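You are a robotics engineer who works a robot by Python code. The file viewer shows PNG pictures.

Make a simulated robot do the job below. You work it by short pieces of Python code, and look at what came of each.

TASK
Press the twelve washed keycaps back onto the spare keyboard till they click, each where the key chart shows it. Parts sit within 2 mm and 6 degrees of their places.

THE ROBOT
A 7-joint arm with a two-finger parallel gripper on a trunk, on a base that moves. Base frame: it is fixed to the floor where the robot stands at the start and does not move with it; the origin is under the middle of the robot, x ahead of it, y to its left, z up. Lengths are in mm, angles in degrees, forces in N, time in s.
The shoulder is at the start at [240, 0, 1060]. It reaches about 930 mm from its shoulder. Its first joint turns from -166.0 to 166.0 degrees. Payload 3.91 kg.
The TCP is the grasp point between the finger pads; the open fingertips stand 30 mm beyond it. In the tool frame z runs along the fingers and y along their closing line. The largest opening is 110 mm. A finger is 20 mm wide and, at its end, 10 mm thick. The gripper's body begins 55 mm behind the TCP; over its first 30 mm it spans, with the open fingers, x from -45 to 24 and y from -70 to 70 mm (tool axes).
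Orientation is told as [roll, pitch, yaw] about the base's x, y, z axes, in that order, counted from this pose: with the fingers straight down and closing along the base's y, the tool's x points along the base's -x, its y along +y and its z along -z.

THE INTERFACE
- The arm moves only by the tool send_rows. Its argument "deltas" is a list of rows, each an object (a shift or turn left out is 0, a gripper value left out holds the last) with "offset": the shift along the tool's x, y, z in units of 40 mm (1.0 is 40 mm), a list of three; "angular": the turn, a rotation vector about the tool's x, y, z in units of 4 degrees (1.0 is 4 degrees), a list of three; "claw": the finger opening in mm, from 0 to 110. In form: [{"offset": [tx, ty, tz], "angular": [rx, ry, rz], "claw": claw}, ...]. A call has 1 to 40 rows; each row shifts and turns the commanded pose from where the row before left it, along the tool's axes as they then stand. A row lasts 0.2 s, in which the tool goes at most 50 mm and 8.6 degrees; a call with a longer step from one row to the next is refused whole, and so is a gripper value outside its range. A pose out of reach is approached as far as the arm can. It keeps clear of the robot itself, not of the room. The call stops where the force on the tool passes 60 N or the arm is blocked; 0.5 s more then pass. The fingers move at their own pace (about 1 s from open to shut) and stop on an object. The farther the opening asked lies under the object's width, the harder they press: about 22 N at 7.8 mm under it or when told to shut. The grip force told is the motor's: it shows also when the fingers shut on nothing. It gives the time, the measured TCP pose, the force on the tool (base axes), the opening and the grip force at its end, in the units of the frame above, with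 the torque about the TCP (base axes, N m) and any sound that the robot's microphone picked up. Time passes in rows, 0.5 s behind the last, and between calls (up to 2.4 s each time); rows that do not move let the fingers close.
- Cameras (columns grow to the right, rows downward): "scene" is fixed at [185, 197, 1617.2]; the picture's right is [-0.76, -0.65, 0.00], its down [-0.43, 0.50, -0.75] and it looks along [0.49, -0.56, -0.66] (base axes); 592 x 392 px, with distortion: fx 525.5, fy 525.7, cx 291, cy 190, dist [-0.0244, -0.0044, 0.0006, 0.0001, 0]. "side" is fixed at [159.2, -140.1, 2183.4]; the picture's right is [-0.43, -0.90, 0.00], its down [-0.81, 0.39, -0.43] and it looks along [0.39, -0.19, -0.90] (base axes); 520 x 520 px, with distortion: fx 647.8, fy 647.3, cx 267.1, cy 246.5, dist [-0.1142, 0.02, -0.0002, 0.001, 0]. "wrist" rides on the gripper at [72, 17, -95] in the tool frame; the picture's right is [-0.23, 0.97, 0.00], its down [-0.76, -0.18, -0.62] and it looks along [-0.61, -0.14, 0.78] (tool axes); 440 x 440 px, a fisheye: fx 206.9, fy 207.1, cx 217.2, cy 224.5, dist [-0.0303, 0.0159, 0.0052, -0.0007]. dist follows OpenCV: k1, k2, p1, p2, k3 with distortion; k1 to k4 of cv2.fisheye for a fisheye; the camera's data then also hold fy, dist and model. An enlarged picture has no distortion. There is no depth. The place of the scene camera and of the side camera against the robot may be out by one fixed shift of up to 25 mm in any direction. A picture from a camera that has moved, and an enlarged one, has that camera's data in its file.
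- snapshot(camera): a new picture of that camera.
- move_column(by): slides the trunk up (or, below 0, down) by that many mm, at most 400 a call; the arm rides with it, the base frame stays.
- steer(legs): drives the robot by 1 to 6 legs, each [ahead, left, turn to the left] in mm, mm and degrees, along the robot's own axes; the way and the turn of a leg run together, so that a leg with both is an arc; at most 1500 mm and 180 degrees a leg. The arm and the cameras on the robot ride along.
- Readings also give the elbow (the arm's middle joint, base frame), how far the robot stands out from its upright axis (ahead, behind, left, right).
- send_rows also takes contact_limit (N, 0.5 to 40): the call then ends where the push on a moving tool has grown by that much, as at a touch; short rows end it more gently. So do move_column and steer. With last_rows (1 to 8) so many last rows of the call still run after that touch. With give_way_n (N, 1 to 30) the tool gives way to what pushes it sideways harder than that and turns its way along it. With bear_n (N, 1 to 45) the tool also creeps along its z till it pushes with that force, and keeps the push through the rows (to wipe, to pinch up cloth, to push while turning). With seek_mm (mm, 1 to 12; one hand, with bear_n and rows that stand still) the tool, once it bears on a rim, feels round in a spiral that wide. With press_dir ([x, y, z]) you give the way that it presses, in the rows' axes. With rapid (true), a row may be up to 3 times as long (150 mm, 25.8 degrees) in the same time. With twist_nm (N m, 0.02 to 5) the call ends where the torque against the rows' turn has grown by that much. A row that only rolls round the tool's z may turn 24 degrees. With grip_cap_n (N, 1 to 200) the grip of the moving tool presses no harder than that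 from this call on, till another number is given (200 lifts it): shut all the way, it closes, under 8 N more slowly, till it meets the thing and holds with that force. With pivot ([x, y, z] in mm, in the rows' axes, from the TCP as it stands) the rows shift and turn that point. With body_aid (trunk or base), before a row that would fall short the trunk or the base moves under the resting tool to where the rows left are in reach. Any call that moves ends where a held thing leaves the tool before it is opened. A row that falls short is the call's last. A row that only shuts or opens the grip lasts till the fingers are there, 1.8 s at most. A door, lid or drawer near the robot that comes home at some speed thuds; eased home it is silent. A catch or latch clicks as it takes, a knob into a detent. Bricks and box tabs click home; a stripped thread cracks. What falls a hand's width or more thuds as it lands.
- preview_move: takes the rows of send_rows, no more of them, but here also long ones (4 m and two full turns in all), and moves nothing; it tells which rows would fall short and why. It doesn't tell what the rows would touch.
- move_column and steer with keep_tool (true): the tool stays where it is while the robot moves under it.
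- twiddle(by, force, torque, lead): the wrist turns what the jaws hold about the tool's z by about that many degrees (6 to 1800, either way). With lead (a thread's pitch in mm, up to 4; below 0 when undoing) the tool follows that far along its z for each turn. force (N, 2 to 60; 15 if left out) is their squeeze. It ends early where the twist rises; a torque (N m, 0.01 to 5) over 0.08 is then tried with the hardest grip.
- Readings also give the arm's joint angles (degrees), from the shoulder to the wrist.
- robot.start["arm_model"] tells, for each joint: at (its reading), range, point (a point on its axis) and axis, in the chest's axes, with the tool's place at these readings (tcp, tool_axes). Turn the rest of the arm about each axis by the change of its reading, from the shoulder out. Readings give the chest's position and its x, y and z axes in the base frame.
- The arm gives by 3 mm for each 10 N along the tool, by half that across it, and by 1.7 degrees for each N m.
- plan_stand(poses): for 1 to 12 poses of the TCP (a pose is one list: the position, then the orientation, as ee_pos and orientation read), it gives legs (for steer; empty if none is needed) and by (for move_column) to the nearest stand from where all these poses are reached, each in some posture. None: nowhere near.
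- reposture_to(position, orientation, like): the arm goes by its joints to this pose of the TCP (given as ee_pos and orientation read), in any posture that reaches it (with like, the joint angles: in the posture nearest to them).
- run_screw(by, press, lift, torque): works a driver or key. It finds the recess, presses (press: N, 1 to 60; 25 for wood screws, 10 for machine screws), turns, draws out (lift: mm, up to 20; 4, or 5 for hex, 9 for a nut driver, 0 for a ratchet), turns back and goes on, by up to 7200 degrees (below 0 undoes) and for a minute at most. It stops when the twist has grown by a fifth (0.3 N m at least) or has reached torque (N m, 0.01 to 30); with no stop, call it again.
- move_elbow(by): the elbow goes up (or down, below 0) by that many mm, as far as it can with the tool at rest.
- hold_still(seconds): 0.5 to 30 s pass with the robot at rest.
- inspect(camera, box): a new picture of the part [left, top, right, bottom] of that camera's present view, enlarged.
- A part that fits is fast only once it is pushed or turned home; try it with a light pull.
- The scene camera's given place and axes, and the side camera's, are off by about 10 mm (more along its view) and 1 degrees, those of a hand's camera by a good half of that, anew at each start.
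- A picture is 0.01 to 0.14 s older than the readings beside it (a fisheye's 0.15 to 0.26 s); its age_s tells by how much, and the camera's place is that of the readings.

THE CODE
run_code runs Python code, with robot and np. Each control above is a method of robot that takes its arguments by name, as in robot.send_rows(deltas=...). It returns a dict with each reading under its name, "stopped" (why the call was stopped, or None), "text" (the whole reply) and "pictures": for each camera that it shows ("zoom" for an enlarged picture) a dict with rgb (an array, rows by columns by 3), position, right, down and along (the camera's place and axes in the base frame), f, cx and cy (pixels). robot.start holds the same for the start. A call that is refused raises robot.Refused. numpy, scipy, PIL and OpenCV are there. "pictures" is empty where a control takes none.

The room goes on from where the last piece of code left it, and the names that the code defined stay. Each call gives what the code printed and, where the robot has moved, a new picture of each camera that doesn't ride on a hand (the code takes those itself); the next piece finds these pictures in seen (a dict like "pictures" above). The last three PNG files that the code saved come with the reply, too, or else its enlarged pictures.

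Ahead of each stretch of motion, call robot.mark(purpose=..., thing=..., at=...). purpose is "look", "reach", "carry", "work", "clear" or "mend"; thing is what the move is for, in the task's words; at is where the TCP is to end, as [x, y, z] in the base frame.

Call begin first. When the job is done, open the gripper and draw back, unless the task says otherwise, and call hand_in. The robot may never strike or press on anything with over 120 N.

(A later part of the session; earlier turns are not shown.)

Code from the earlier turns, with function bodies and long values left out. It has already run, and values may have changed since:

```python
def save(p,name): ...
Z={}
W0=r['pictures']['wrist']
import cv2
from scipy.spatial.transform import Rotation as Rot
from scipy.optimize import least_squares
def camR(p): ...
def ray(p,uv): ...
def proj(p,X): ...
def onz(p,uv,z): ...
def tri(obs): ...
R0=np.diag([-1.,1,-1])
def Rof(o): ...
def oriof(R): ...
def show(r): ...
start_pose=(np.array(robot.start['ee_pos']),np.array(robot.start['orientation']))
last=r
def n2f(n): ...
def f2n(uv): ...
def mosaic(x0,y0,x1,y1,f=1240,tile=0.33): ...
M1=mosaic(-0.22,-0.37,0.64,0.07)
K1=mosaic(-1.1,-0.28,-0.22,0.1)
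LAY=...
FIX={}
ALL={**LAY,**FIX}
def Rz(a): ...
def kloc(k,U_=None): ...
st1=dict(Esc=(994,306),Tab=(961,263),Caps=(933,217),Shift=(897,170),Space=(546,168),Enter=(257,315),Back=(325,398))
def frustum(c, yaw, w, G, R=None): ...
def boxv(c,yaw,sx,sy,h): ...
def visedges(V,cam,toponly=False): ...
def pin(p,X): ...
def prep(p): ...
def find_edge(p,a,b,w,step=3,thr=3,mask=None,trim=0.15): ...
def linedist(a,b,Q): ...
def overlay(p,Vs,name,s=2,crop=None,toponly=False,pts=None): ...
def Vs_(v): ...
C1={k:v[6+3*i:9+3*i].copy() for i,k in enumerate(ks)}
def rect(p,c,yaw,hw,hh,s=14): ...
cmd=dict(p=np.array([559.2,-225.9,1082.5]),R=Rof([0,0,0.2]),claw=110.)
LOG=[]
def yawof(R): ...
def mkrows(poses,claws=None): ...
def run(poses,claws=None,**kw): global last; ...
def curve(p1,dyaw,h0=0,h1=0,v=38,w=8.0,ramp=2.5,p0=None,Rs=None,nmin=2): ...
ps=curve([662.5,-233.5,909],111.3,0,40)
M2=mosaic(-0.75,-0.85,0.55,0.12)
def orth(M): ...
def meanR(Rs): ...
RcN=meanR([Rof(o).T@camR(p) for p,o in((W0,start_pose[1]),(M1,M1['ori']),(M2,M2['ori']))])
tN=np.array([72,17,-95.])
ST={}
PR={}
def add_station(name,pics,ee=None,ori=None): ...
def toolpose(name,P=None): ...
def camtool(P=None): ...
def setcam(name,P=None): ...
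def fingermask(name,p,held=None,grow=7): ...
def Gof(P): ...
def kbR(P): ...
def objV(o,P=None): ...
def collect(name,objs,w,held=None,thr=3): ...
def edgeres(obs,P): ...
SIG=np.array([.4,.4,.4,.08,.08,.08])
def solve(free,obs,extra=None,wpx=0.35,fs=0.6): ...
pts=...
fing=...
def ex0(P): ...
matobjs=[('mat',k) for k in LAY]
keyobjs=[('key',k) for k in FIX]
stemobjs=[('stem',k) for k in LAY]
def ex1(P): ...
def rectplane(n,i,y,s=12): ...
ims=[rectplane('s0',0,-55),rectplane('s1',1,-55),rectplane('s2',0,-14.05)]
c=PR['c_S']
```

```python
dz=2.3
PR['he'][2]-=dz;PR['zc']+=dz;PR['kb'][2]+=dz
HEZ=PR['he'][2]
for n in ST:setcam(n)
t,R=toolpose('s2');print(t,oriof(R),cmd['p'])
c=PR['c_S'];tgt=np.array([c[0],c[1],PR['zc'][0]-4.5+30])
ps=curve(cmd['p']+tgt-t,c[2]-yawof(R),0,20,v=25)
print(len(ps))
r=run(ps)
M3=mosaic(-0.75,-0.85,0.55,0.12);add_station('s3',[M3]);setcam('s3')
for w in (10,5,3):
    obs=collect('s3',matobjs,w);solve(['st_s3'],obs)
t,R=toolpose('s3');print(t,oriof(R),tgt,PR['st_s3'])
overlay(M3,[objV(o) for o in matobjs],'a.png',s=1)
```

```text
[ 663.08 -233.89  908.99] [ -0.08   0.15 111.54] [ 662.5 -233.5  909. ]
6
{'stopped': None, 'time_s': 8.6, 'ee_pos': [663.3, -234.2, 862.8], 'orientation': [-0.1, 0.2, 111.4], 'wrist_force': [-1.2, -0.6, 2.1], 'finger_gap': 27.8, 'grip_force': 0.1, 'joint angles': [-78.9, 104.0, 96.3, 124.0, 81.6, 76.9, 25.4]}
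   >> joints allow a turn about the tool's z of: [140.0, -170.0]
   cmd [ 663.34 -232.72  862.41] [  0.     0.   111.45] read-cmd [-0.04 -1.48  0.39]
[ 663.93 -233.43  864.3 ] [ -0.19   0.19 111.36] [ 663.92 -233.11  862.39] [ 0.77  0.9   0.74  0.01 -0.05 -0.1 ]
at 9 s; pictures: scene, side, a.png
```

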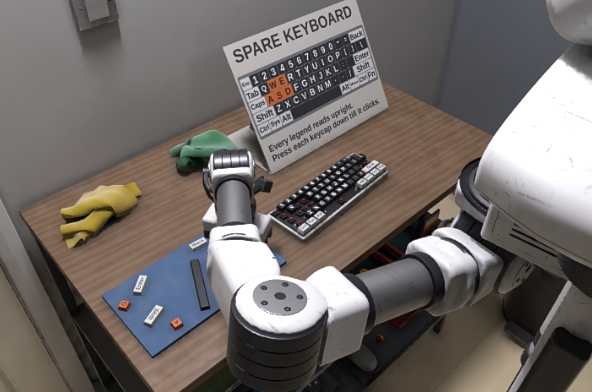

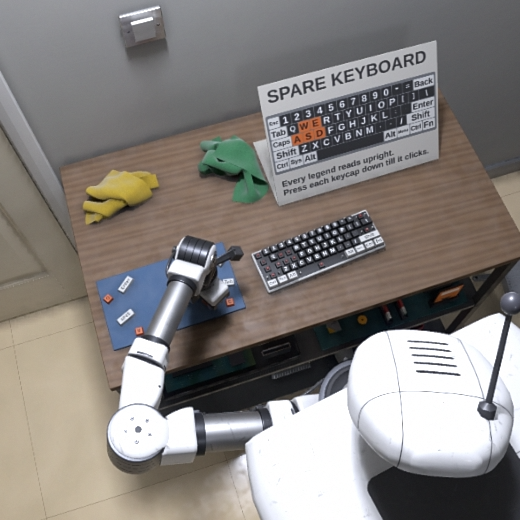

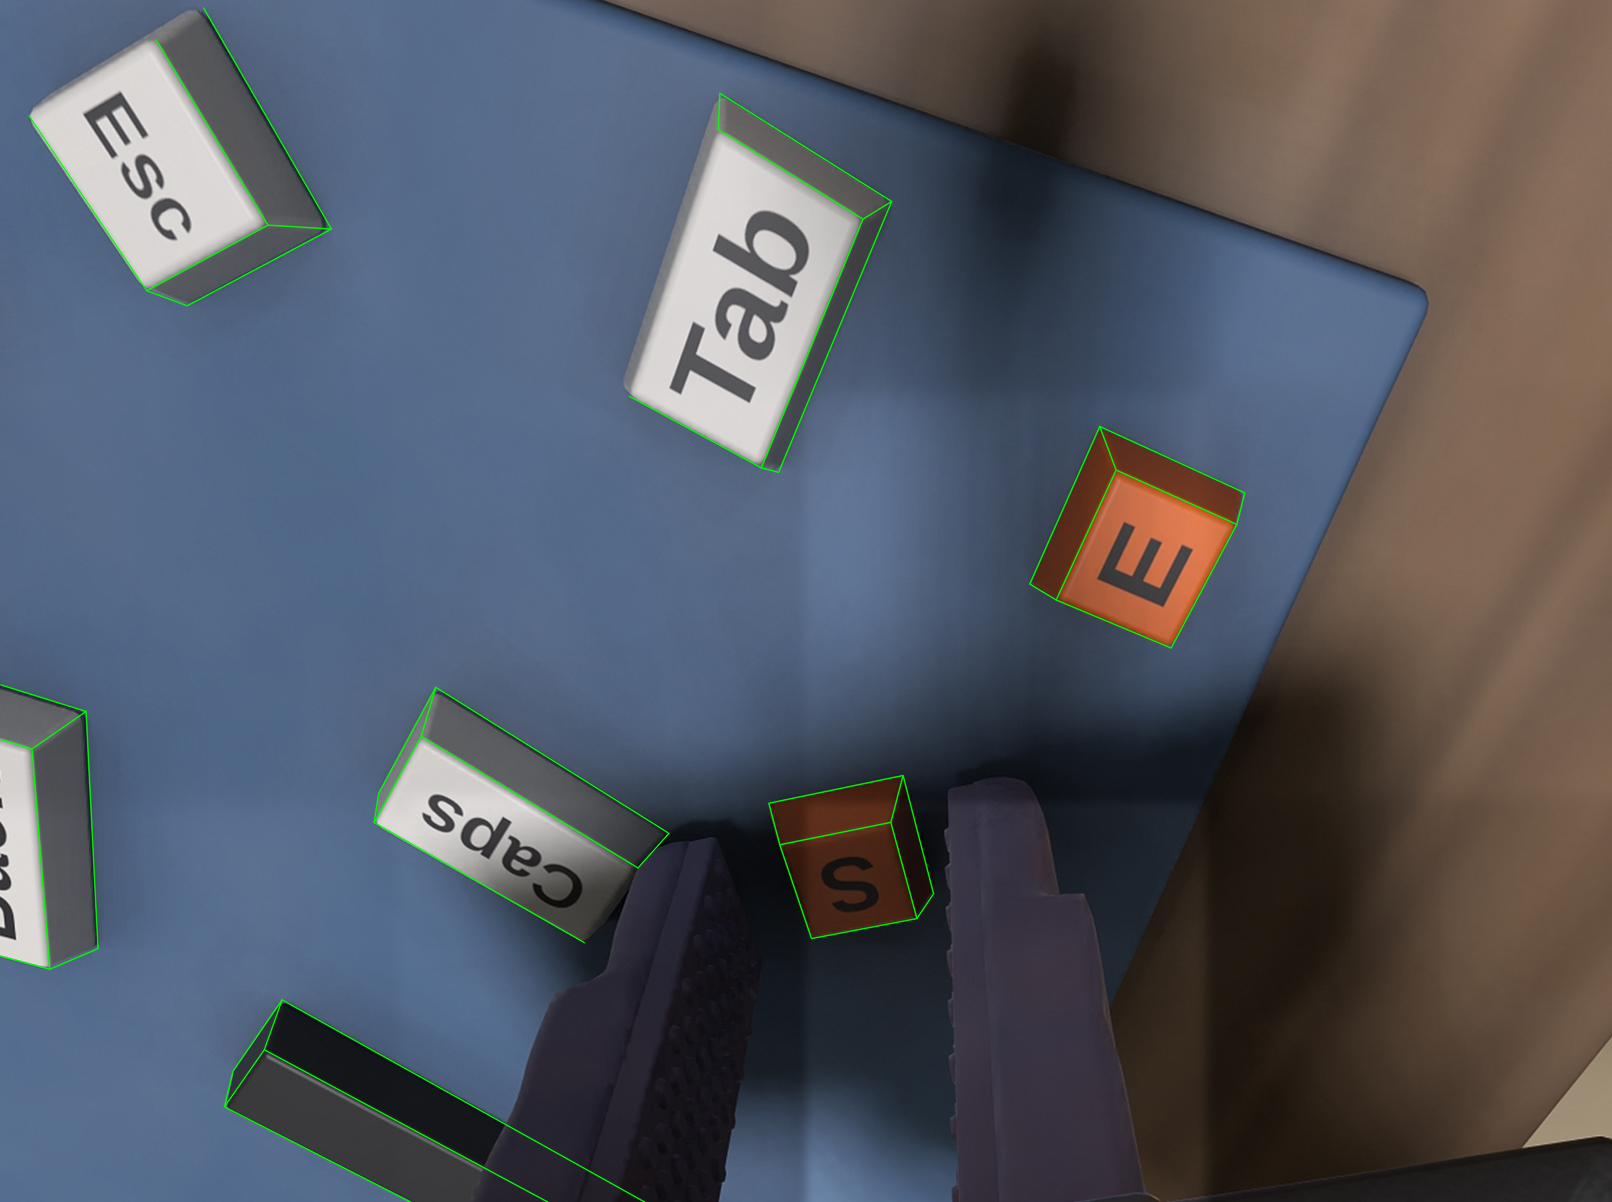

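```python
PR['fs']=np.array([0.])
def setcam(name,P=None):
    t,R=toolpose(name,P);tc,Rc=camtool(P)
    for p in ST[name]['pics']:
        p['position']=t+R@tc;p['R']=R@Rc
        if 'f0' not in p:p['f0']=p['f']
        p['f']=p['f0']*(1+(P or PR)['fs'][0]/100)
def ex1(P):
    return np.concatenate([np.concatenate([(P['c_'+k]-PR['c_'+k])/20 for k in LAY]),[(P['he'][2]-HEZ)/.1]])
import copy
def rep():
    for k in PR:
        if not k.startswith('c_') or k=='c_S':print('  ',k,np.round(PR[k],3).tolist())
    for n in ('s2','s3'):t,R=toolpose(n);print('  ',n,t,oriof(R))
print(M3['pos0']-ST['s3']['R']@tN,M2['pos0']-ST['s2']['R']@tN)
for fr in ([],['fs']):
    for w in (3,2):
        obs=collect('s0',matobjs,w)+collect('s1',matobjs+keyobjs+stemobjs,w)+collect('s2',matobjs,w*1.5)+collect('s3',matobjs,w*1.5)
        s=solve(['he','zc','kb','G','sc','stem','st_s0','st_s1','st_s2','st_s3']+fr+['c_'+k for k in LAY],obs,ex1)
    print(fr,s.cost);rep()
    if not fr:PR0=copy.deepcopy(PR)
PR.update(PR0)
for n in ST:setcam(n)
print(last['text'])
```

```text
[ 663.01 -234.46  864.32] [ 663.33 -233.99  908.52]
[] 74.54599687618746
   he [76.328, 26.853, -107.901, 0.027, -0.092, -0.607]
   G [1.611, 1.766, 8.165]
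   sc [1.016]
   zc [835.805]
   kb [665.237, -515.919, 844.715, -2.935]
   kbt [0.0, 0.0]
   stem [4.645, 4.045, 3.981]
   st_s0 [0.034, 0.324, -0.174, 0.067, 0.018, 0.062]
   st_s1 [0.008, -0.312, 0.051, -0.017, -0.055, -0.013]
   st_s2 [-0.258, -0.265, -0.106, -0.009, 0.06, 0.051]
   c_S [663.973, -233.548, 111.521]
   st_s3 [0.428, 0.494, 0.285, 0.002, -0.014, -0.062]
   fs [0.0]
   s2 [ 662.76 -234.26  908.7 ] [ -0.03   0.16 111.59]
   s3 [ 663.58 -233.84  863.84] [ -0.15   0.18 111.4 ]
['fs'] 75.08870550182867
   he [76.707, 26.944, -107.901, 0.054, -0.113, -0.591]
   G [1.613, 1.768, 8.125]
   sc [1.017]
   zc [835.616]
   kb [665.513, -516.207, 844.184, -2.934]
   kbt [0.0, 0.0]
   stem [4.632, 4.045, 3.985]
   st_s0 [0.041, 0.282, -0.149, 0.057, 0.013, 0.056]
   st_s1 [0.003, -0.27, 0.116, -0.012, -0.059, -0.009]
   st_s2 [-0.261, -0.292, -0.133, -0.016, 0.057, 0.054]
   c_S [664.074, -233.682, 111.504]
   st_s3 [0.44, 0.53, 0.225, -0.007, -0.007, -0.062]
   fs [0.202]
   s2 [ 662.75 -234.29  908.67] [ -0.03   0.16 111.59]
   s3 [ 663.59 -233.8   863.78] [ -0.14   0.19 111.39]
time_s: 8.6
ee_pos: [663.3, -234.2, 862.8]
orientation: [-0.1, 0.2, 111.4]
wrist_force: [-1.2, -0.6, 2.1]
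torque: [0.01, 0.02, -0.01]
finger_gap: 27.8
grip_force: 0.1
joint angles: [-78.9, 104.0, 96.3, 124.0, 81.6, 76.9, 25.4]
elbow: [382.3, -17.1, 1144.1]
joints allow a turn about the tool's z of: [140.0, -170.0]
trunk travel left (down, up): [-575.0, 107.0]
robot x, y, heading: [38.7, -356.2, 0.2]
stands out: [683.0, 340.0, 412.0, 340.0]
chest position: [180.3, -355.1, 1060.0]
chest axes: [[1.0, 0.0031, 0.0003], [-0.0031, 1.0, 0.0001], [-0.0003, -0.0001, 1.0]]
at 9 s; pictures: none, as the robot has not moved
```

```python
r=robot.hold_still(seconds=1);print(r['text']);last=r
M4=mosaic(-0.75,-0.85,0.55,0.12);add_station('s4',[M4]);setcam('s4')
for w in (10,5,3):
    obs=collect('s4',matobjs,w);solve(['st_s4'],obs)
t,R=toolpose('s4');print(t,oriof(R),PR['st_s4'],M4['position']-M3['position'])
im=M4['rgb'][730:1030,560:1100];im=(255*(im/255.)**0.5).astype(np.uint8)
save(cv2.resize(im,None,fx=2.5,fy=2.5,interpolation=cv2.INTER_CUBIC),'a.png')
```

```text
time_s: 9.6
ee_pos: [663.3, -234.2, 862.6]
orientation: [-0.1, 0.2, 111.4]
wrist_force: [-1.2, -0.6, 0.8]
mean force: [-0.83, -0.54, 1.83]
torque: [-0.06, -0.01, -0.01]
finger_gap: 27.9
grip_force: 0.2
joint angles: [-78.9, 104.0, 96.3, 124.0, 81.6, 76.9, 25.4]
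elbow: [383.6, -19.6, 1144.7]
trunk travel left (down, up): [-575.0, 107.0]
robot x, y, heading: [38.8, -356.2, 0.2]
stands out: [683.0, 340.0, 413.0, 340.0]
chest position: [180.4, -355.1, 1059.9]
chest axes: [[1.0, 0.0031, 0.0002], [-0.0031, 1.0, 0.0001], [-0.0002, -0.0001, 1.0]]
[ 663.61 -233.91  862.75] [ -0.13   0.18 111.42] [ 0.41  0.38 -0.6   0.01 -0.   -0.05] [ 0.1  -0.06 -1.09]
at 10 s; pictures: scene, side, a.png
```

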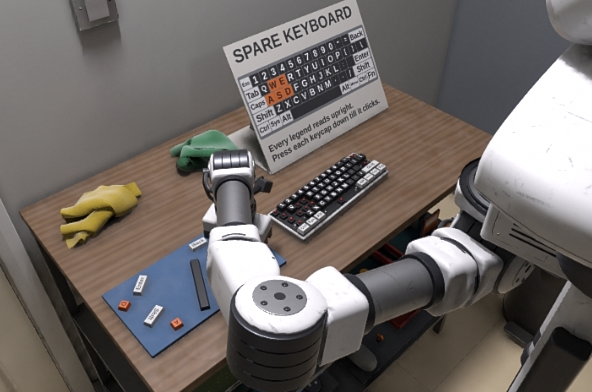

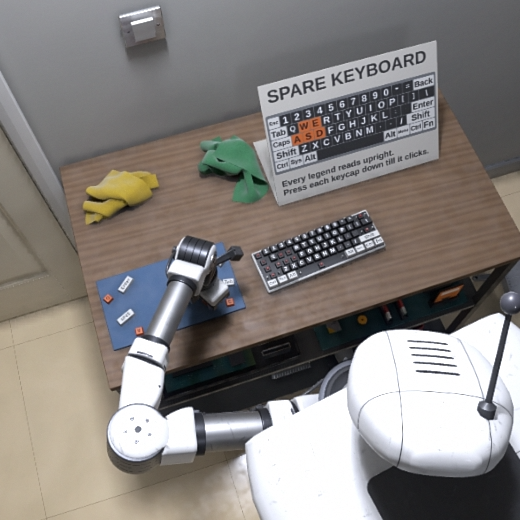

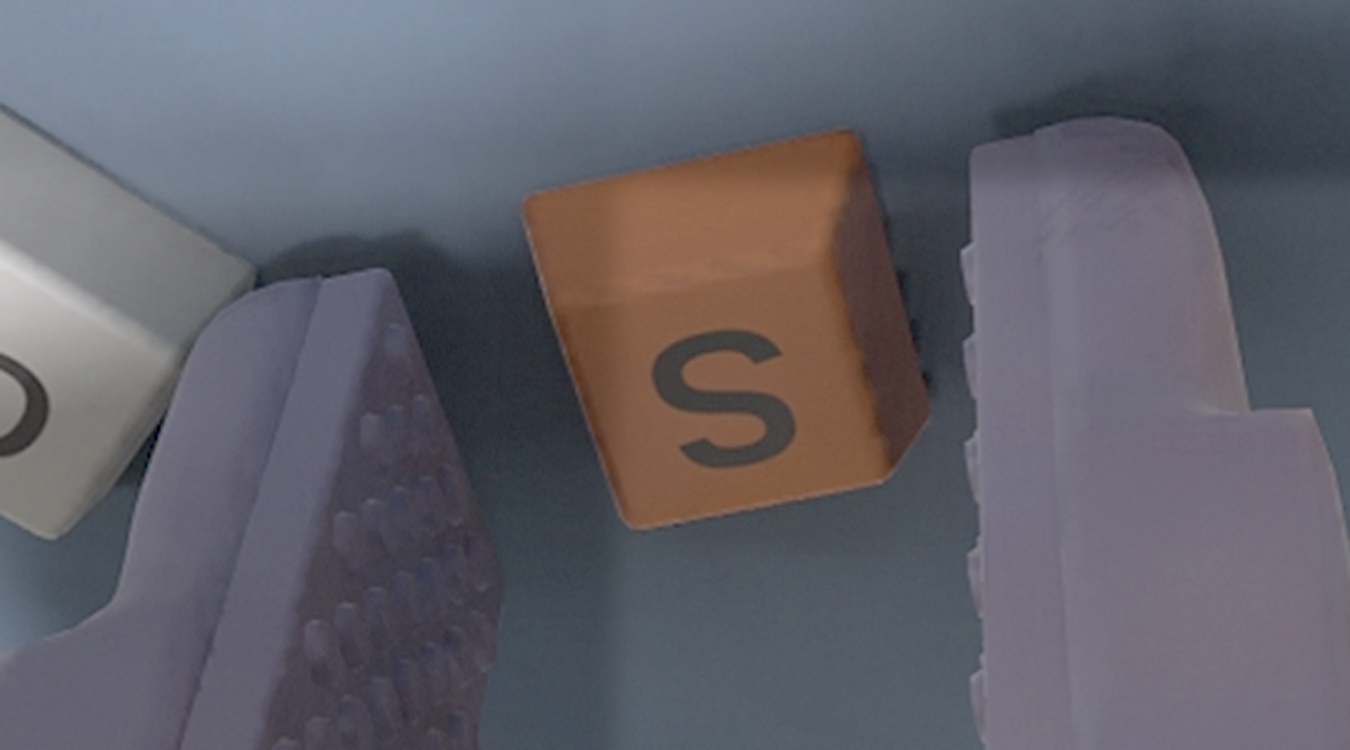

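```python
ST['s3']['loose']=5;ST['s2']['loose']=1.3
for w in (2,):
    obs=collect('s0',matobjs,w)+collect('s1',matobjs+keyobjs+stemobjs,w)+collect('s2',matobjs,w*1.5)+collect('s4',matobjs,w*1.5)
    s=solve(['he','zc','kb','G','sc','stem','st_s0','st_s1','st_s2','st_s4']+['c_'+k for k in LAY],obs,ex1)
rep();t,R=toolpose('s4');print('depth',PR['zc'][0]-(t[2]-30))
p1=cmd['p']+[0,0,-1.0]
r=run([(p1,cmd['R'])]*5,[24,24,11,11,11])
M5=mosaic(-0.75,-0.85,0.55,0.12);add_station('s5',[M5]);setcam('s5')
others=[o for o in matobjs if o[1]!='S']
for w in (10,5,3):
    obs=collect('s5',others,w);solve(['st_s5'],obs)
t,R=toolpose('s5');print(t,oriof(R),PR['st_s5'],'depth',PR['zc'][0]-(t[2]-30))
c=PR['c_S'];PR['h_S']=np.r_[(R@R0).T@([c[0],c[1],PR['zc'][0]]-t),0,0,0];h0=PR['h_S'].copy();print(h0)
for w in (10,5,3):
    obs=collect('s5',[('held','S','s5')],w,thr=1.5);solve(['h_S'],obs,lambda P:(P['h_S']-h0)/[3,3,.3,3,3,5])
print(PR['h_S'])
im=overlay(M5,[objV(('held','S','s5'))],None,s=2.5,crop=(560,730,1100,1030));save((255*(im/255.)**0.5).astype(np.uint8),'a.png')
```

```text
he [76.152, 26.869, -107.9, 0.044, -0.107, -0.592]
   G [1.628, 1.767, 8.125]
   sc [1.016]
   zc [836.555]
   kb [665.489, -515.957, 844.736, -2.944]
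   kbt [0.0, 0.0]
   stem [4.638, 4.048, 3.984]
   st_s0 [0.04, 0.253, -0.131, 0.048, 0.012, 0.054]
   st_s1 [0.008, -0.238, 0.095, 0.0, -0.053, -0.005]
   st_s2 [-0.306, -0.274, 0.332, -0.011, 0.074, 0.059]
   c_S [663.886, -233.465, 111.498]
   st_s3 [0.428, 0.494, 0.285, 0.002, -0.014, -0.062]
   fs [0.0]
   st_s4 [0.361, 0.395, -0.113, -0.005, 0.002, -0.046]
   s2 [ 662.71 -234.27  909.14] [ -0.02   0.15 111.6 ]
   s3 [ 663.58 -233.84  863.84] [ -0.15   0.18 111.4 ]
depth 3.3171459781671047
{'stopped': None, 'time_s': 11.6, 'ee_pos': [663.4, -234.3, 863.3], 'orientation': [0.0, 0.1, 111.4], 'wrist_force': [-0.2, 0.4, 4.7], 'finger_gap': 14.2, 'grip_force': 10.8, 'joint angles': [-78.8, 104.2, 96.3, 124.0, 81.6, 77.0, 25.3]}
   >> mean force: [0.23, 0.08, 2.38]
   >> joints allow a turn about the tool's z of: [140.0, -180.0]
   cmd [ 663.34 -232.72  861.41] [  0.     0.   111.45] read-cmd [ 0.06 -1.58  1.89]
[ 663.68 -234.01  863.81] [ -0.09  -0.03 111.43] [-0.46 -0.79 -0.44  0.04  0.01  0.02] depth 2.745512823929289
[  0.42  -0.35 -27.26   0.     0.     0.  ]
[  0.81  -0.35 -27.26   0.09   5.43  -0.  ]
at 12 s; pictures: scene, side, a.png
```

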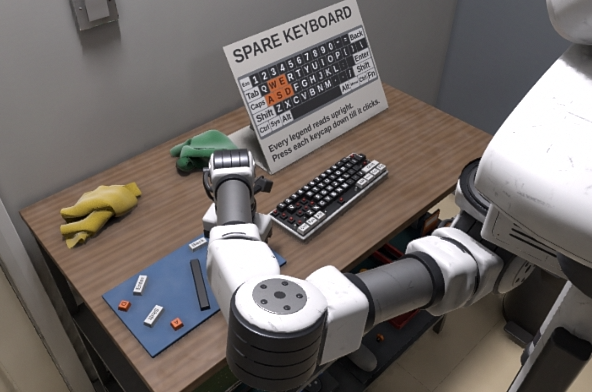

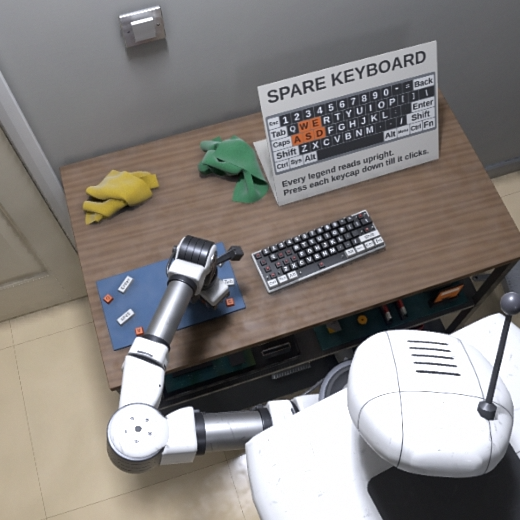

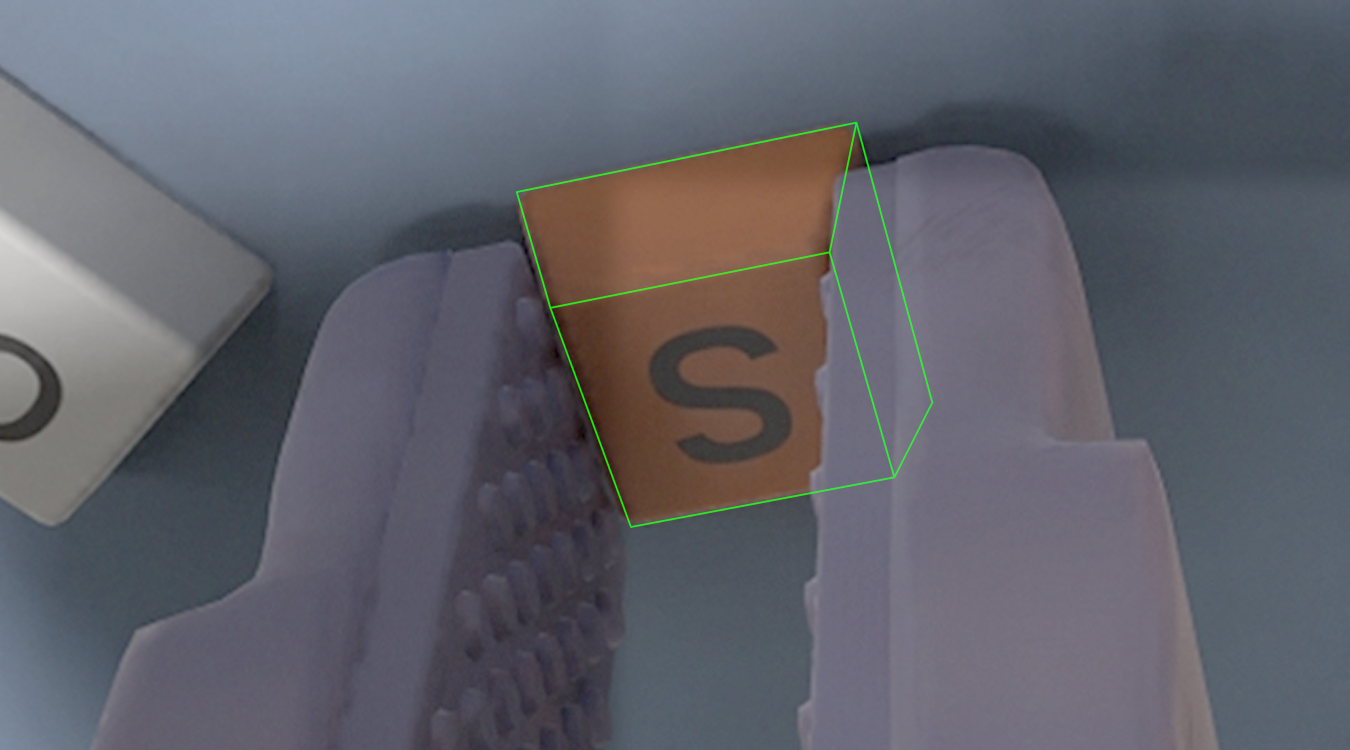

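```python
def stemW(k):return PR['kb'][:3]+PR['sc'][0]*kbR(PR)@kloc(k)
robot.mark(purpose='carry',thing='S keycap',at=(stemW('S')+[0,0,30]).tolist())
p0=cmd['p'].copy()
r=run([(p0+[0,0,z],cmd['R']) for z in (2,5,8,8)])
M6=mosaic(-0.75,-0.85,0.55,0.12);add_station('s6',[M6]);setcam('s6')
for w in (10,5,3):
    obs=collect('s6',others,w);solve(['st_s6'],obs)
t,R=toolpose('s6');print(t,oriof(R),PR['st_s6'])
def gam(im,g=0.5):return (255*(im/255.)**g).astype(np.uint8)
save(np.concatenate([cv2.resize(gam(M['rgb'][740:1000,690:1010]),None,fx=2.5,fy=2.5,interpolation=cv2.INTER_CUBIC) for M in(M5,M6)],1),'a.png')
```

```text
{'stopped': 'stopped in row 4: the held thing left the tool; the commanded pose is now the measured one', 'time_s': 12.6, 'ee_pos': [662.9, -233.8, 868.8], 'orientation': [0.1, 0.1, 111.4], 'wrist_force': [0.2, -0.2, 1.3], 'finger_gap': 9.4, 'grip_force': 0.0, 'joint angles': [-78.9, 104.6, 95.6, 123.9, 80.8, 77.4, 25.5]}
   >> joints allow a turn about the tool's z of: [140.0, -150.0]
   >> stopped in row 4: the held thing left the tool; the commanded pose is now the measured one
   cmd [ 663.34 -232.72  869.41] [  0.     0.   111.45] read-cmd [-0.44 -1.08 -0.61]
[ 664.01 -233.95  869.36] [ -0.06   0.   111.4 ] [ 0.78 -0.3   0.37  0.05 -0.08  0.04]
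at 13 s; pictures: scene, side, a.png
```

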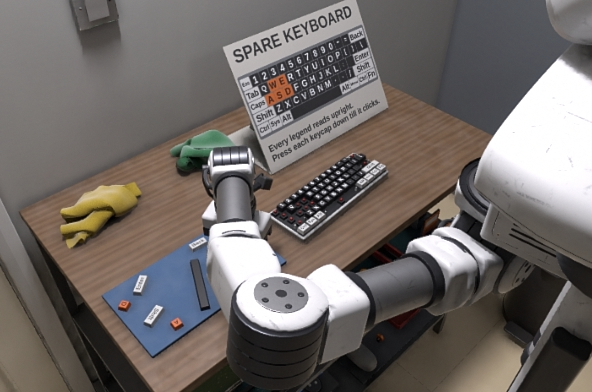

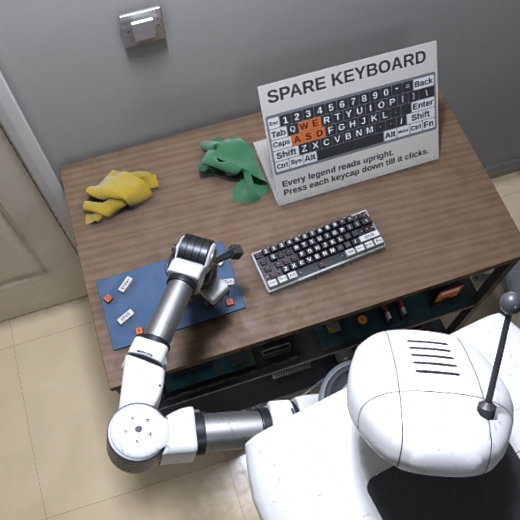

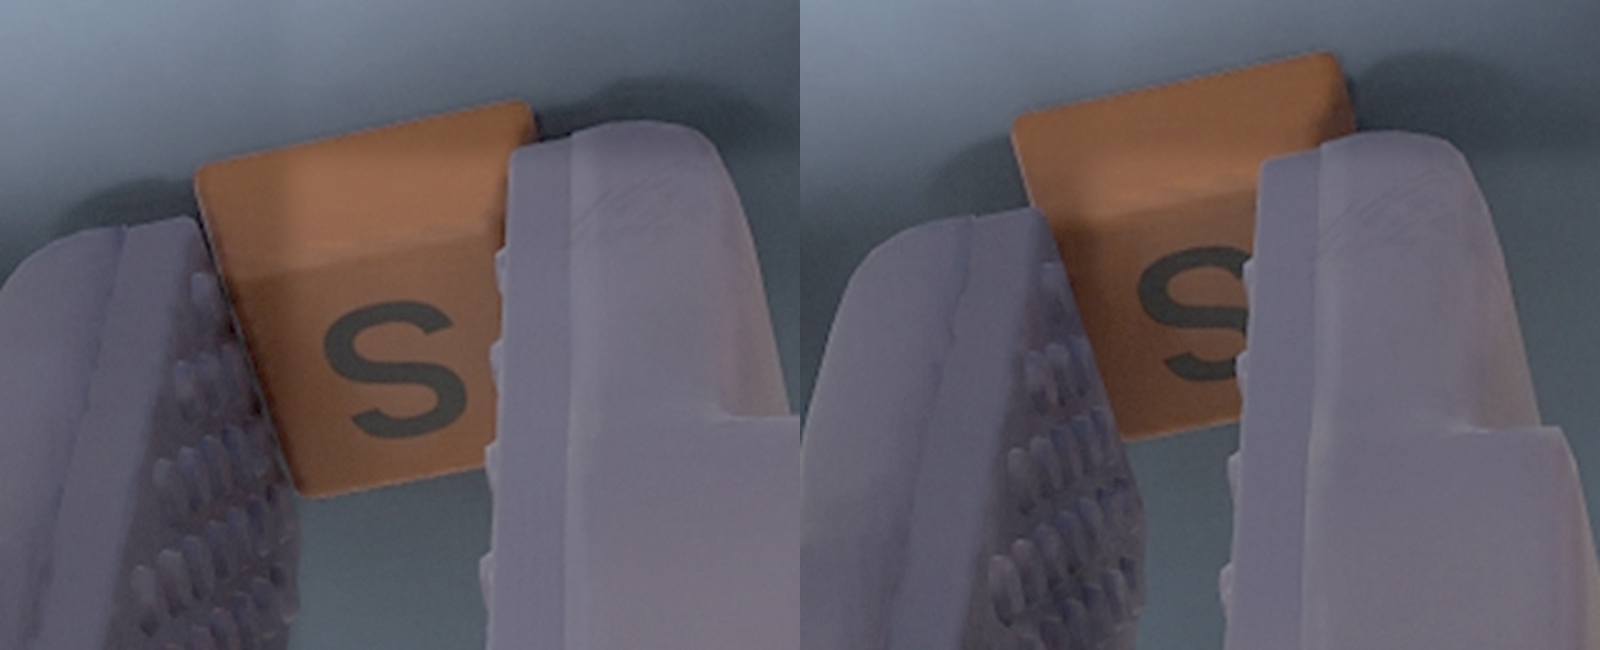

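```python
c0=PR['c_S'].copy()
for w in (8,4,3):
    obs=collect('s6',[('mat','S')],w,thr=1.5);solve(['c_S'],obs,lambda P:(P['c_S']-c0)/[2,2,3])
print(c0,PR['c_S'])
def sync(name):
    t,R=toolpose(name);cmd['p']=t.copy();cmd['R']=R.copy()
sync('s6')
c=PR['c_S'];zm=PR['zc'][0]-8.25+30
robot.mark(purpose='mend',thing='S keycap',at=[c[0],c[1],zm+0.5])
Q=Rof([0,0,c[2]]);z0=cmd['p'][2]
ps=[(cmd['p'],cmd['R'])]+[(np.array([c[0],c[1],z]),Q) for z in (z0-1,z0-4,z0-7,zm+2,zm+1,zm+.4,zm-.2,zm-.8,zm-1.4,zm-2,zm-2.6,zm-3.2)]
r=run(ps,[24]*len(ps),contact_limit=3)
NST=[6]
def look(objs,reg=(-0.75,-0.85,0.55,0.12),held=None,ws=(12,6,3)):
    NST[0]+=1;n='s%d'%NST[0];M=mosaic(*reg);add_station(n,[M]);setcam(n)
    for w in ws:
        obs=collect(n,objs,w,held=held);s=solve(['st_'+n],obs)
    e=np.concatenate(edgeres(obs,PR));t,R=toolpose(n);print(n,'tool',t,oriof(R),'corr',PR['st_'+n],'n',len(e),'med',np.median(np.abs(e)).round(2))
    return n,M
n,M=look(others);print('tip over mat',toolpose(n)[0][2]-zm)
save(gam(overlay(M,[objV(o) for o in matobjs],None,s=2.5,crop=(560,730,1100,1030))),'a.png')
```

```text
[ 663.89 -233.46  111.5 ] [ 664.15 -233.32  111.52]
{'stopped': "stopped in row 10: the force on the tool changed by as much as was asked; the commanded pose now lies on the row's line, as far along as the tool got", 'time_s': 15.6, 'ee_pos': [663.0, -232.3, 857.3], 'orientation': [0.1, 0.1, 111.4], 'wrist_force': [-0.1, 0.1, 0.8], 'finger_gap': 23.8, 'grip_force': 0.1, 'joint angles': [-78.6, 103.8, 97.0, 123.8, 82.2, 76.6, 25.4]}
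   >> joints allow a turn about the tool's z of: [140.0, -190.0]
   >> stopped in row 10: the force on the tool changed by as much as was asked; the commanded pose now lies on the row's line, as far along as the tool got
   cmd [ 664.15 -233.32  855.1 ] [  0.     0.   111.52] read-cmd [-1.15  1.02  2.2 ]
s7 tool [ 664.23 -232.75  858.21] [ -0.03   0.03 111.4 ] corr [ 0.66  0.08  0.54  0.04 -0.05 -0.01] n 624 med 0.57
tip over mat -0.09680020334235451
at 16 s; pictures: scene, side, a.png
```

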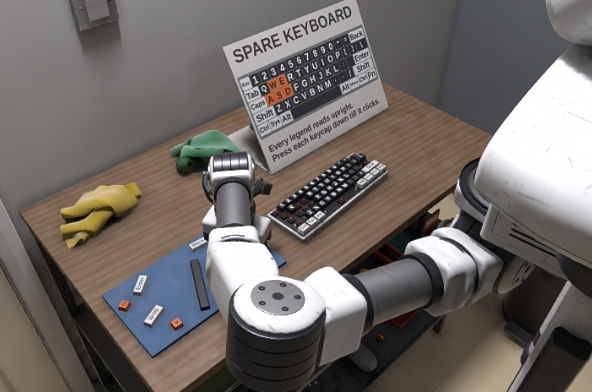

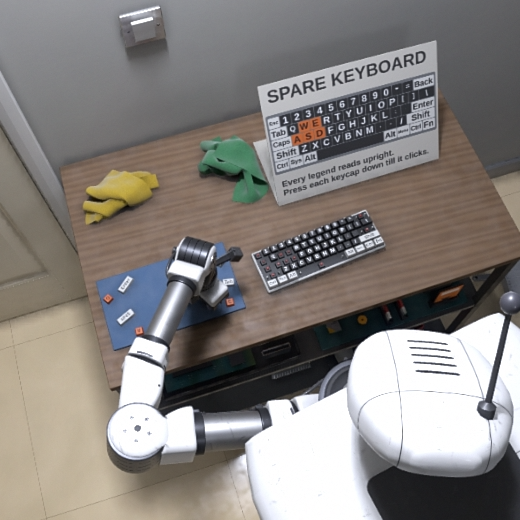

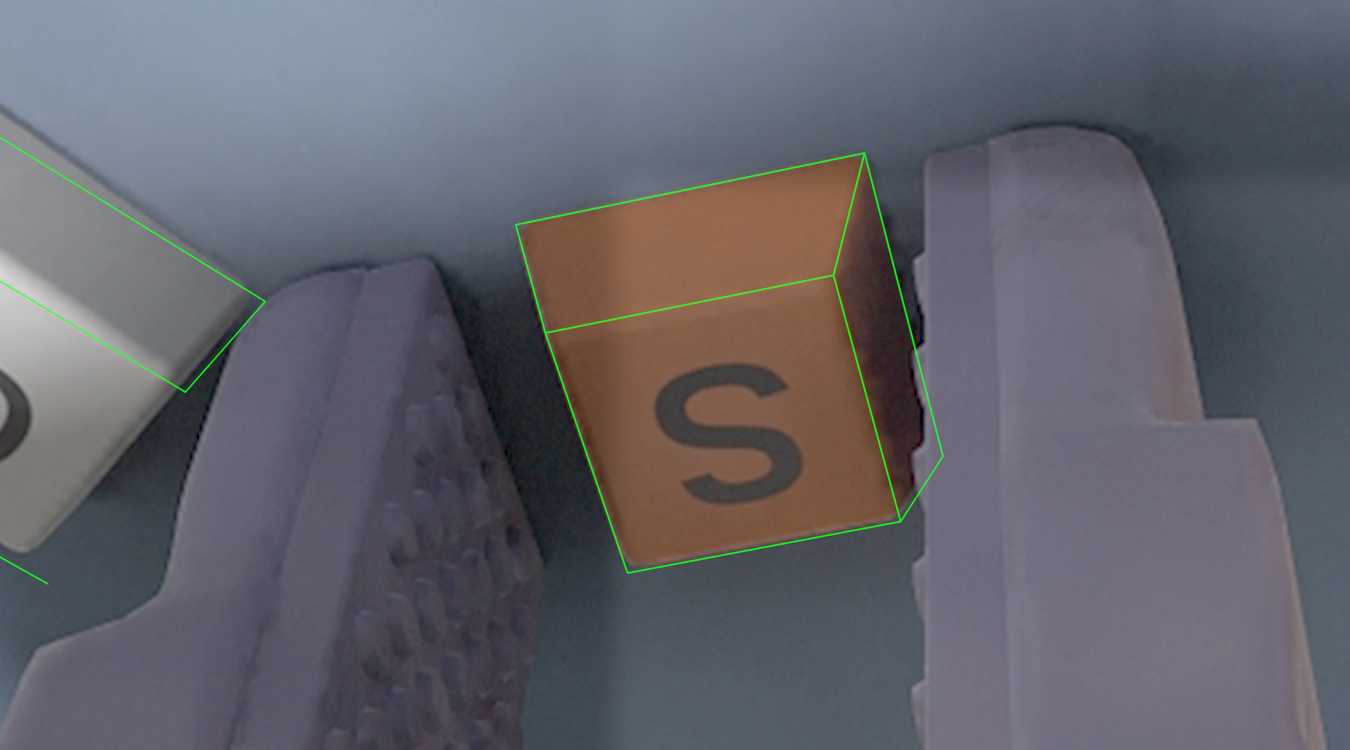

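```python
sync('s7');M7=M
c0=PR['c_Caps'].copy()
for w in (14,8,4,3):
    obs=collect('s7',[('mat','Caps')],w);solve(['c_Caps'],obs)
print(c0,PR['c_Caps'])
p1=cmd['p']+[0,0,0.2]
r=run([(p1,cmd['R'])]*2,[0,0],grip_cap_n=3)
n8,M8=look(others);print('tip over mat',toolpose(n8)[0][2]-zm)
def side_by_side(Ms,name='a.png',box=(690,740,1010,1000),s=2.5):
    save(np.concatenate([cv2.resize(gam(M['rgb'][box[1]:box[3],box[0]:box[2]]),None,fx=s,fy=s,interpolation=cv2.INTER_CUBIC) for M in Ms],1),name)
side_by_side([M7,M8])
```

```text
[ 706.15 -232.07   61.25] [ 706.19 -233.95   57.22]
{'stopped': None, 'time_s': 17.3, 'ee_pos': [663.5, -232.8, 857.7], 'orientation': [0.1, 0.1, 111.4], 'wrist_force': [0.7, 0.4, 1.5], 'finger_gap': 17.8, 'grip_force': 2.8, 'joint angles': [-78.5, 103.8, 97.0, 123.7, 82.2, 76.6, 25.3]}
   >> joints allow a turn about the tool's z of: [140.0, -180.0]
   cmd [ 664.23 -232.75  858.41] [ -0.03   0.03 111.4 ] read-cmd [-0.73 -0.05 -0.71]
s8 tool [ 664.83 -233.4   858.8 ] [ -0.07   0.02 111.41] corr [ 0.77 -0.08  0.73  0.05 -0.07 -0.01] n 738 med 0.52
tip over mat 0.49151018266400115
at 17 s; pictures: scene, side, a.png
```

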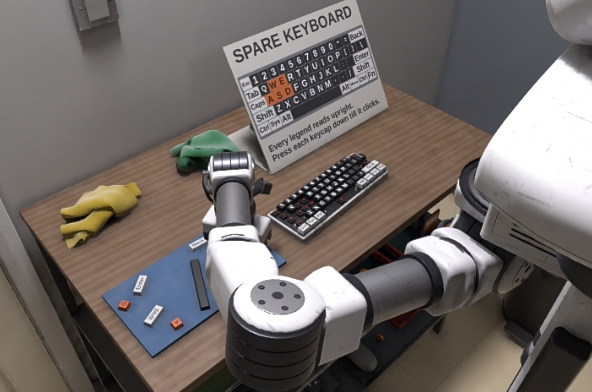

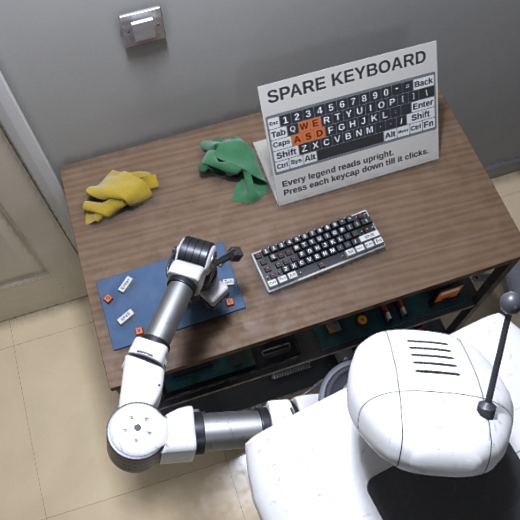

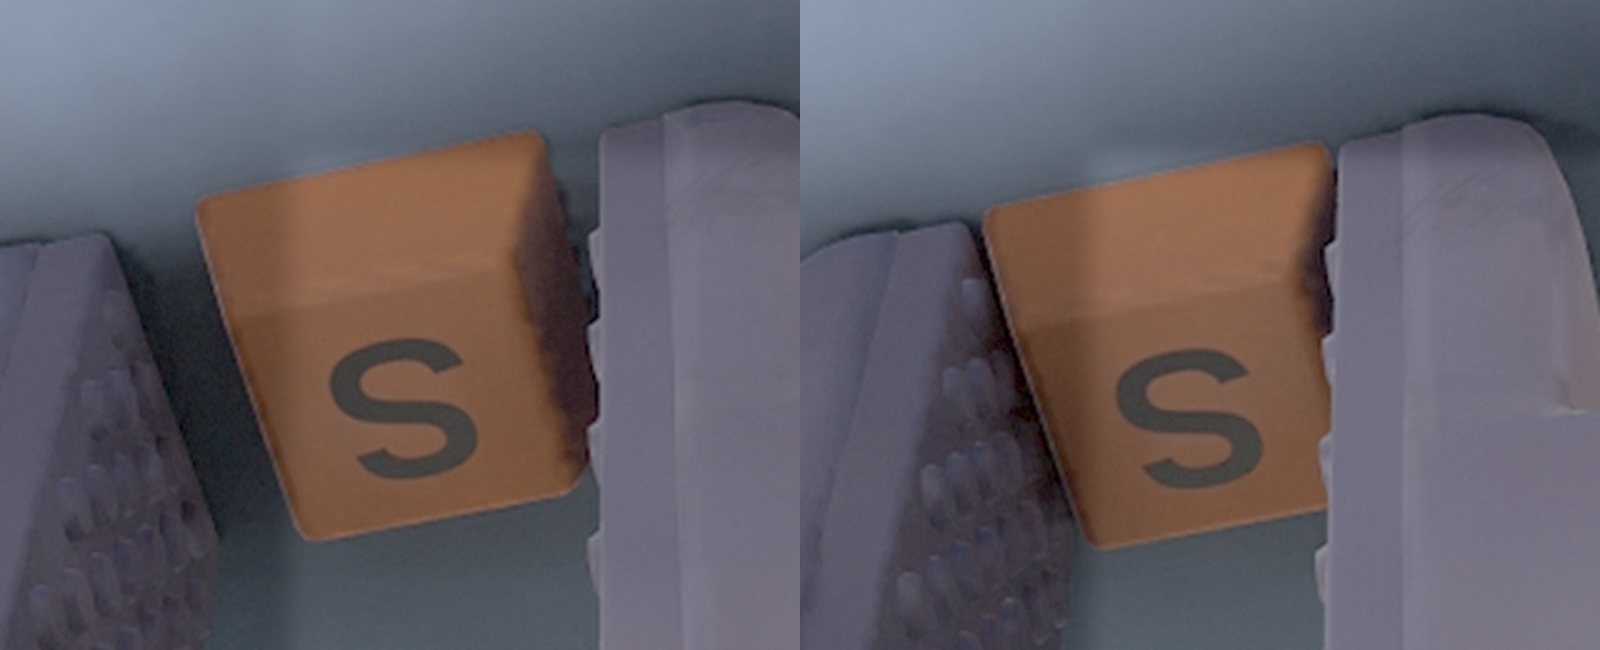

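```python
robot.mark(purpose='carry',thing='S keycap',at=(stemW('S')+[0,0,30]).tolist())
p0=cmd['p'].copy()
r=run([(p0+[0,0,z],cmd['R']) for z in (2,4,5,5)])
n9,M9=look(others);print('tip over mat',toolpose(n9)[0][2]-zm)
side_by_side([M8,M9])
def shift(A,B,box):
    a=cv2.cvtColor(A['rgb'],cv2.COLOR_RGB2GRAY).astype(np.float32);b=cv2.cvtColor(B['rgb'],cv2.COLOR_RGB2GRAY).astype(np.float32)
    x0,y0,x1,y1=box;m=25
    c=cv2.matchTemplate(b[y0-m:y1+m,x0-m:x1+m],a[y0:y1,x0:x1],cv2.TM_CCOEFF_NORMED)
    c=cv2.resize(c,None,fx=10,fy=10,interpolation=cv2.INTER_CUBIC);j,i=np.unravel_index(c.argmax(),c.shape)
    return (i+.5)/10-.5-m,(j+.5)/10-.5-m,c.max()
print(shift(M8,M9,(810,872,882,942)))
```

```text
{'stopped': 'stopped in row 4: the held thing left the tool; the commanded pose is now the measured one', 'time_s': 18.4, 'ee_pos': [662.8, -233.4, 865.1], 'orientation': [0.0, 0.1, 111.4], 'wrist_force': [0.7, 0.4, 2.1], 'finger_gap': 14.4, 'grip_force': 5.7, 'joint angles': [-78.8, 104.3, 96.2, 123.8, 81.4, 77.0, 25.5]}
   >> joints allow a turn about the tool's z of: [140.0, -160.0]
   >> stopped in row 4: the held thing left the tool; the commanded pose is now the measured one
   cmd [ 664.23 -232.75  863.41] [ -0.03   0.03 111.4 ] read-cmd [-1.43 -0.65  1.69]
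s9 tool [ 664.29 -232.97  864.38] [ -0.14  -0.   111.4 ] corr [ 1.36 -0.26 -0.77  0.02 -0.01  0.01] n 750 med 0.47
tip over mat 6.079568473324457
(np.float64(1.4499999999999993), np.float64(-25.35), np.float32(0.7653166))
at 18 s; pictures: scene, side, a.png
```

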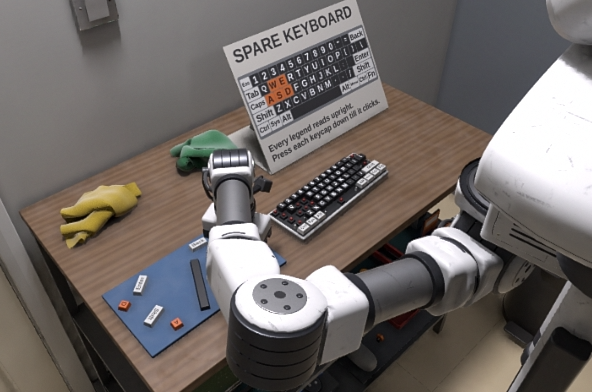

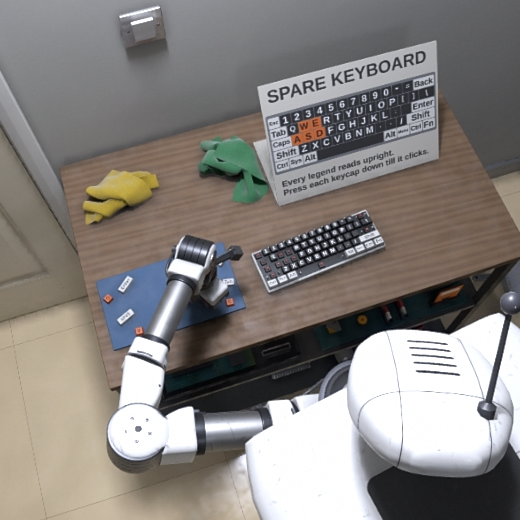

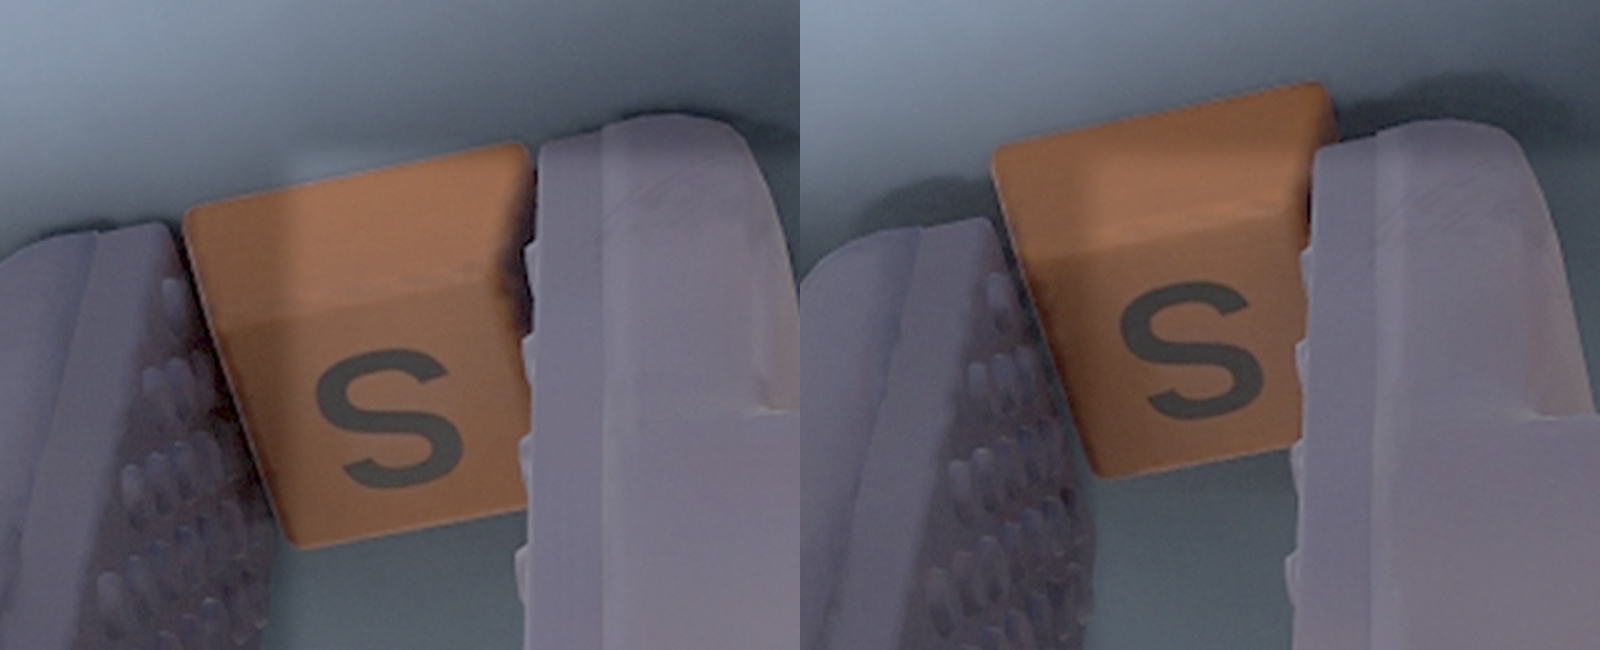

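```python
r=robot.hold_still(seconds=1);show(r);last=r
n10,M10=look(others);print('tip over mat',toolpose(n10)[0][2]-zm)
print(shift(M9,M10,(812,845,880,915)))
for l in LOG[-3:]:print(l[2]['text'],'\n')
side_by_side([M9,M10])
```

```text
{'stopped': None, 'time_s': 19.4, 'ee_pos': [662.8, -233.4, 865.4], 'orientation': [0.0, 0.1, 111.4], 'wrist_force': [0.2, -0.4, 1.8], 'finger_gap': 14.5, 'grip_force': 2.7, 'joint angles': [-78.9, 104.3, 96.1, 123.8, 81.4, 77.1, 25.5]}
   >> mean force: [0.01, -0.04, 1.46]
s10 tool [ 664.33 -233.14  865.45] [ -0.18   0.02 111.39] corr [ 1.39 -0.43 -0.01  0.02 -0.05 -0.  ] n 759 med 0.51
tip over mat 7.143564232385529
(np.float64(0.75), np.float64(-3.25), np.float32(0.99011433))
time_s: 15.6
ee_pos: [663.0, -232.3, 857.3]
orientation: [0.1, 0.1, 111.4]
wrist_force: [-0.1, 0.1, 0.8]
torque: [0.02, 0.04, -0.02]
finger_gap: 23.8
grip_force: 0.1
joint angles: [-78.6, 103.8, 97.0, 123.8, 82.2, 76.6, 25.4]
elbow: [382.7, -16.1, 1141.9]
joints allow a turn about the tool's z of: [140.0, -190.0]
trunk travel left (down, up): [-575.0, 107.0]
robot x, y, heading: [38.8, -356.2, 0.2]
stands out: [684.0, 340.0, 412.0, 340.0]
chest position: [180.6, -355.1, 1059.8]
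chest axes: [[1.0, 0.0031, 0.0], [-0.0031, 1.0, 0.0], [0.0, 0.0, 1.0]]
stopped in row 10: the force on the tool changed by as much as was asked; the commanded pose now lies on the row's line, as far along as the tool got 

time_s: 17.3
ee_pos: [663.5, -232.8, 857.7]
orientation: [0.1, 0.1, 111.4]
wrist_force: [0.7, 0.4, 1.5]
torque: [-0.03, -0.01, 0.04]
finger_gap: 17.8
grip_force: 2.8
joint angles: [-78.5, 103.8, 97.0, 123.7, 82.2, 76.6, 25.3]
elbow: [382.7, -16.1, 1141.9]
joints allow a turn about the tool's z of: [140.0, -180.0]
trunk travel left (down, up): [-575.0, 107.0]
robot x, y, heading: [38.8, -356.2, 0.2]
stands out: [684.0, 340.0, 412.0, 340.0]
chest position: [180.5, -355.1, 1059.8]
chest axes: [[1.0, 0.0031, 0.0001], [-0.0031, 1.0, 0.0], [-0.0001, 0.0, 1.0]] 

time_s: 18.4
ee_pos: [662.8, -233.4, 865.1]
orientation: [0.0, 0.1, 111.4]
wrist_force: [0.7, 0.4, 2.1]
torque: [0.01, -0.01, 0.01]
finger_gap: 14.4
grip_force: 5.7
joint angles: [-78.8, 104.3, 96.2, 123.8, 81.4, 77.0, 25.5]
elbow: [379.7, -16.5, 1143.6]
joints allow a turn about the tool's z of: [140.0, -160.0]
trunk travel left (down, up): [-575.0, 107.0]
robot x, y, heading: [38.8, -356.2, 0.2]
stands out: [684.0, 340.0, 412.0, 340.0]
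chest position: [180.4, -355.1, 1060.0]
chest axes: [[1.0, 0.0031, 0.0002], [-0.0031, 1.0, 0.0], [-0.0002, 0.0, 1.0]]
stopped in row 4: the held thing left the tool; the commanded pose is now the measured one
at 19 s; pictures: scene, side, a.png
```

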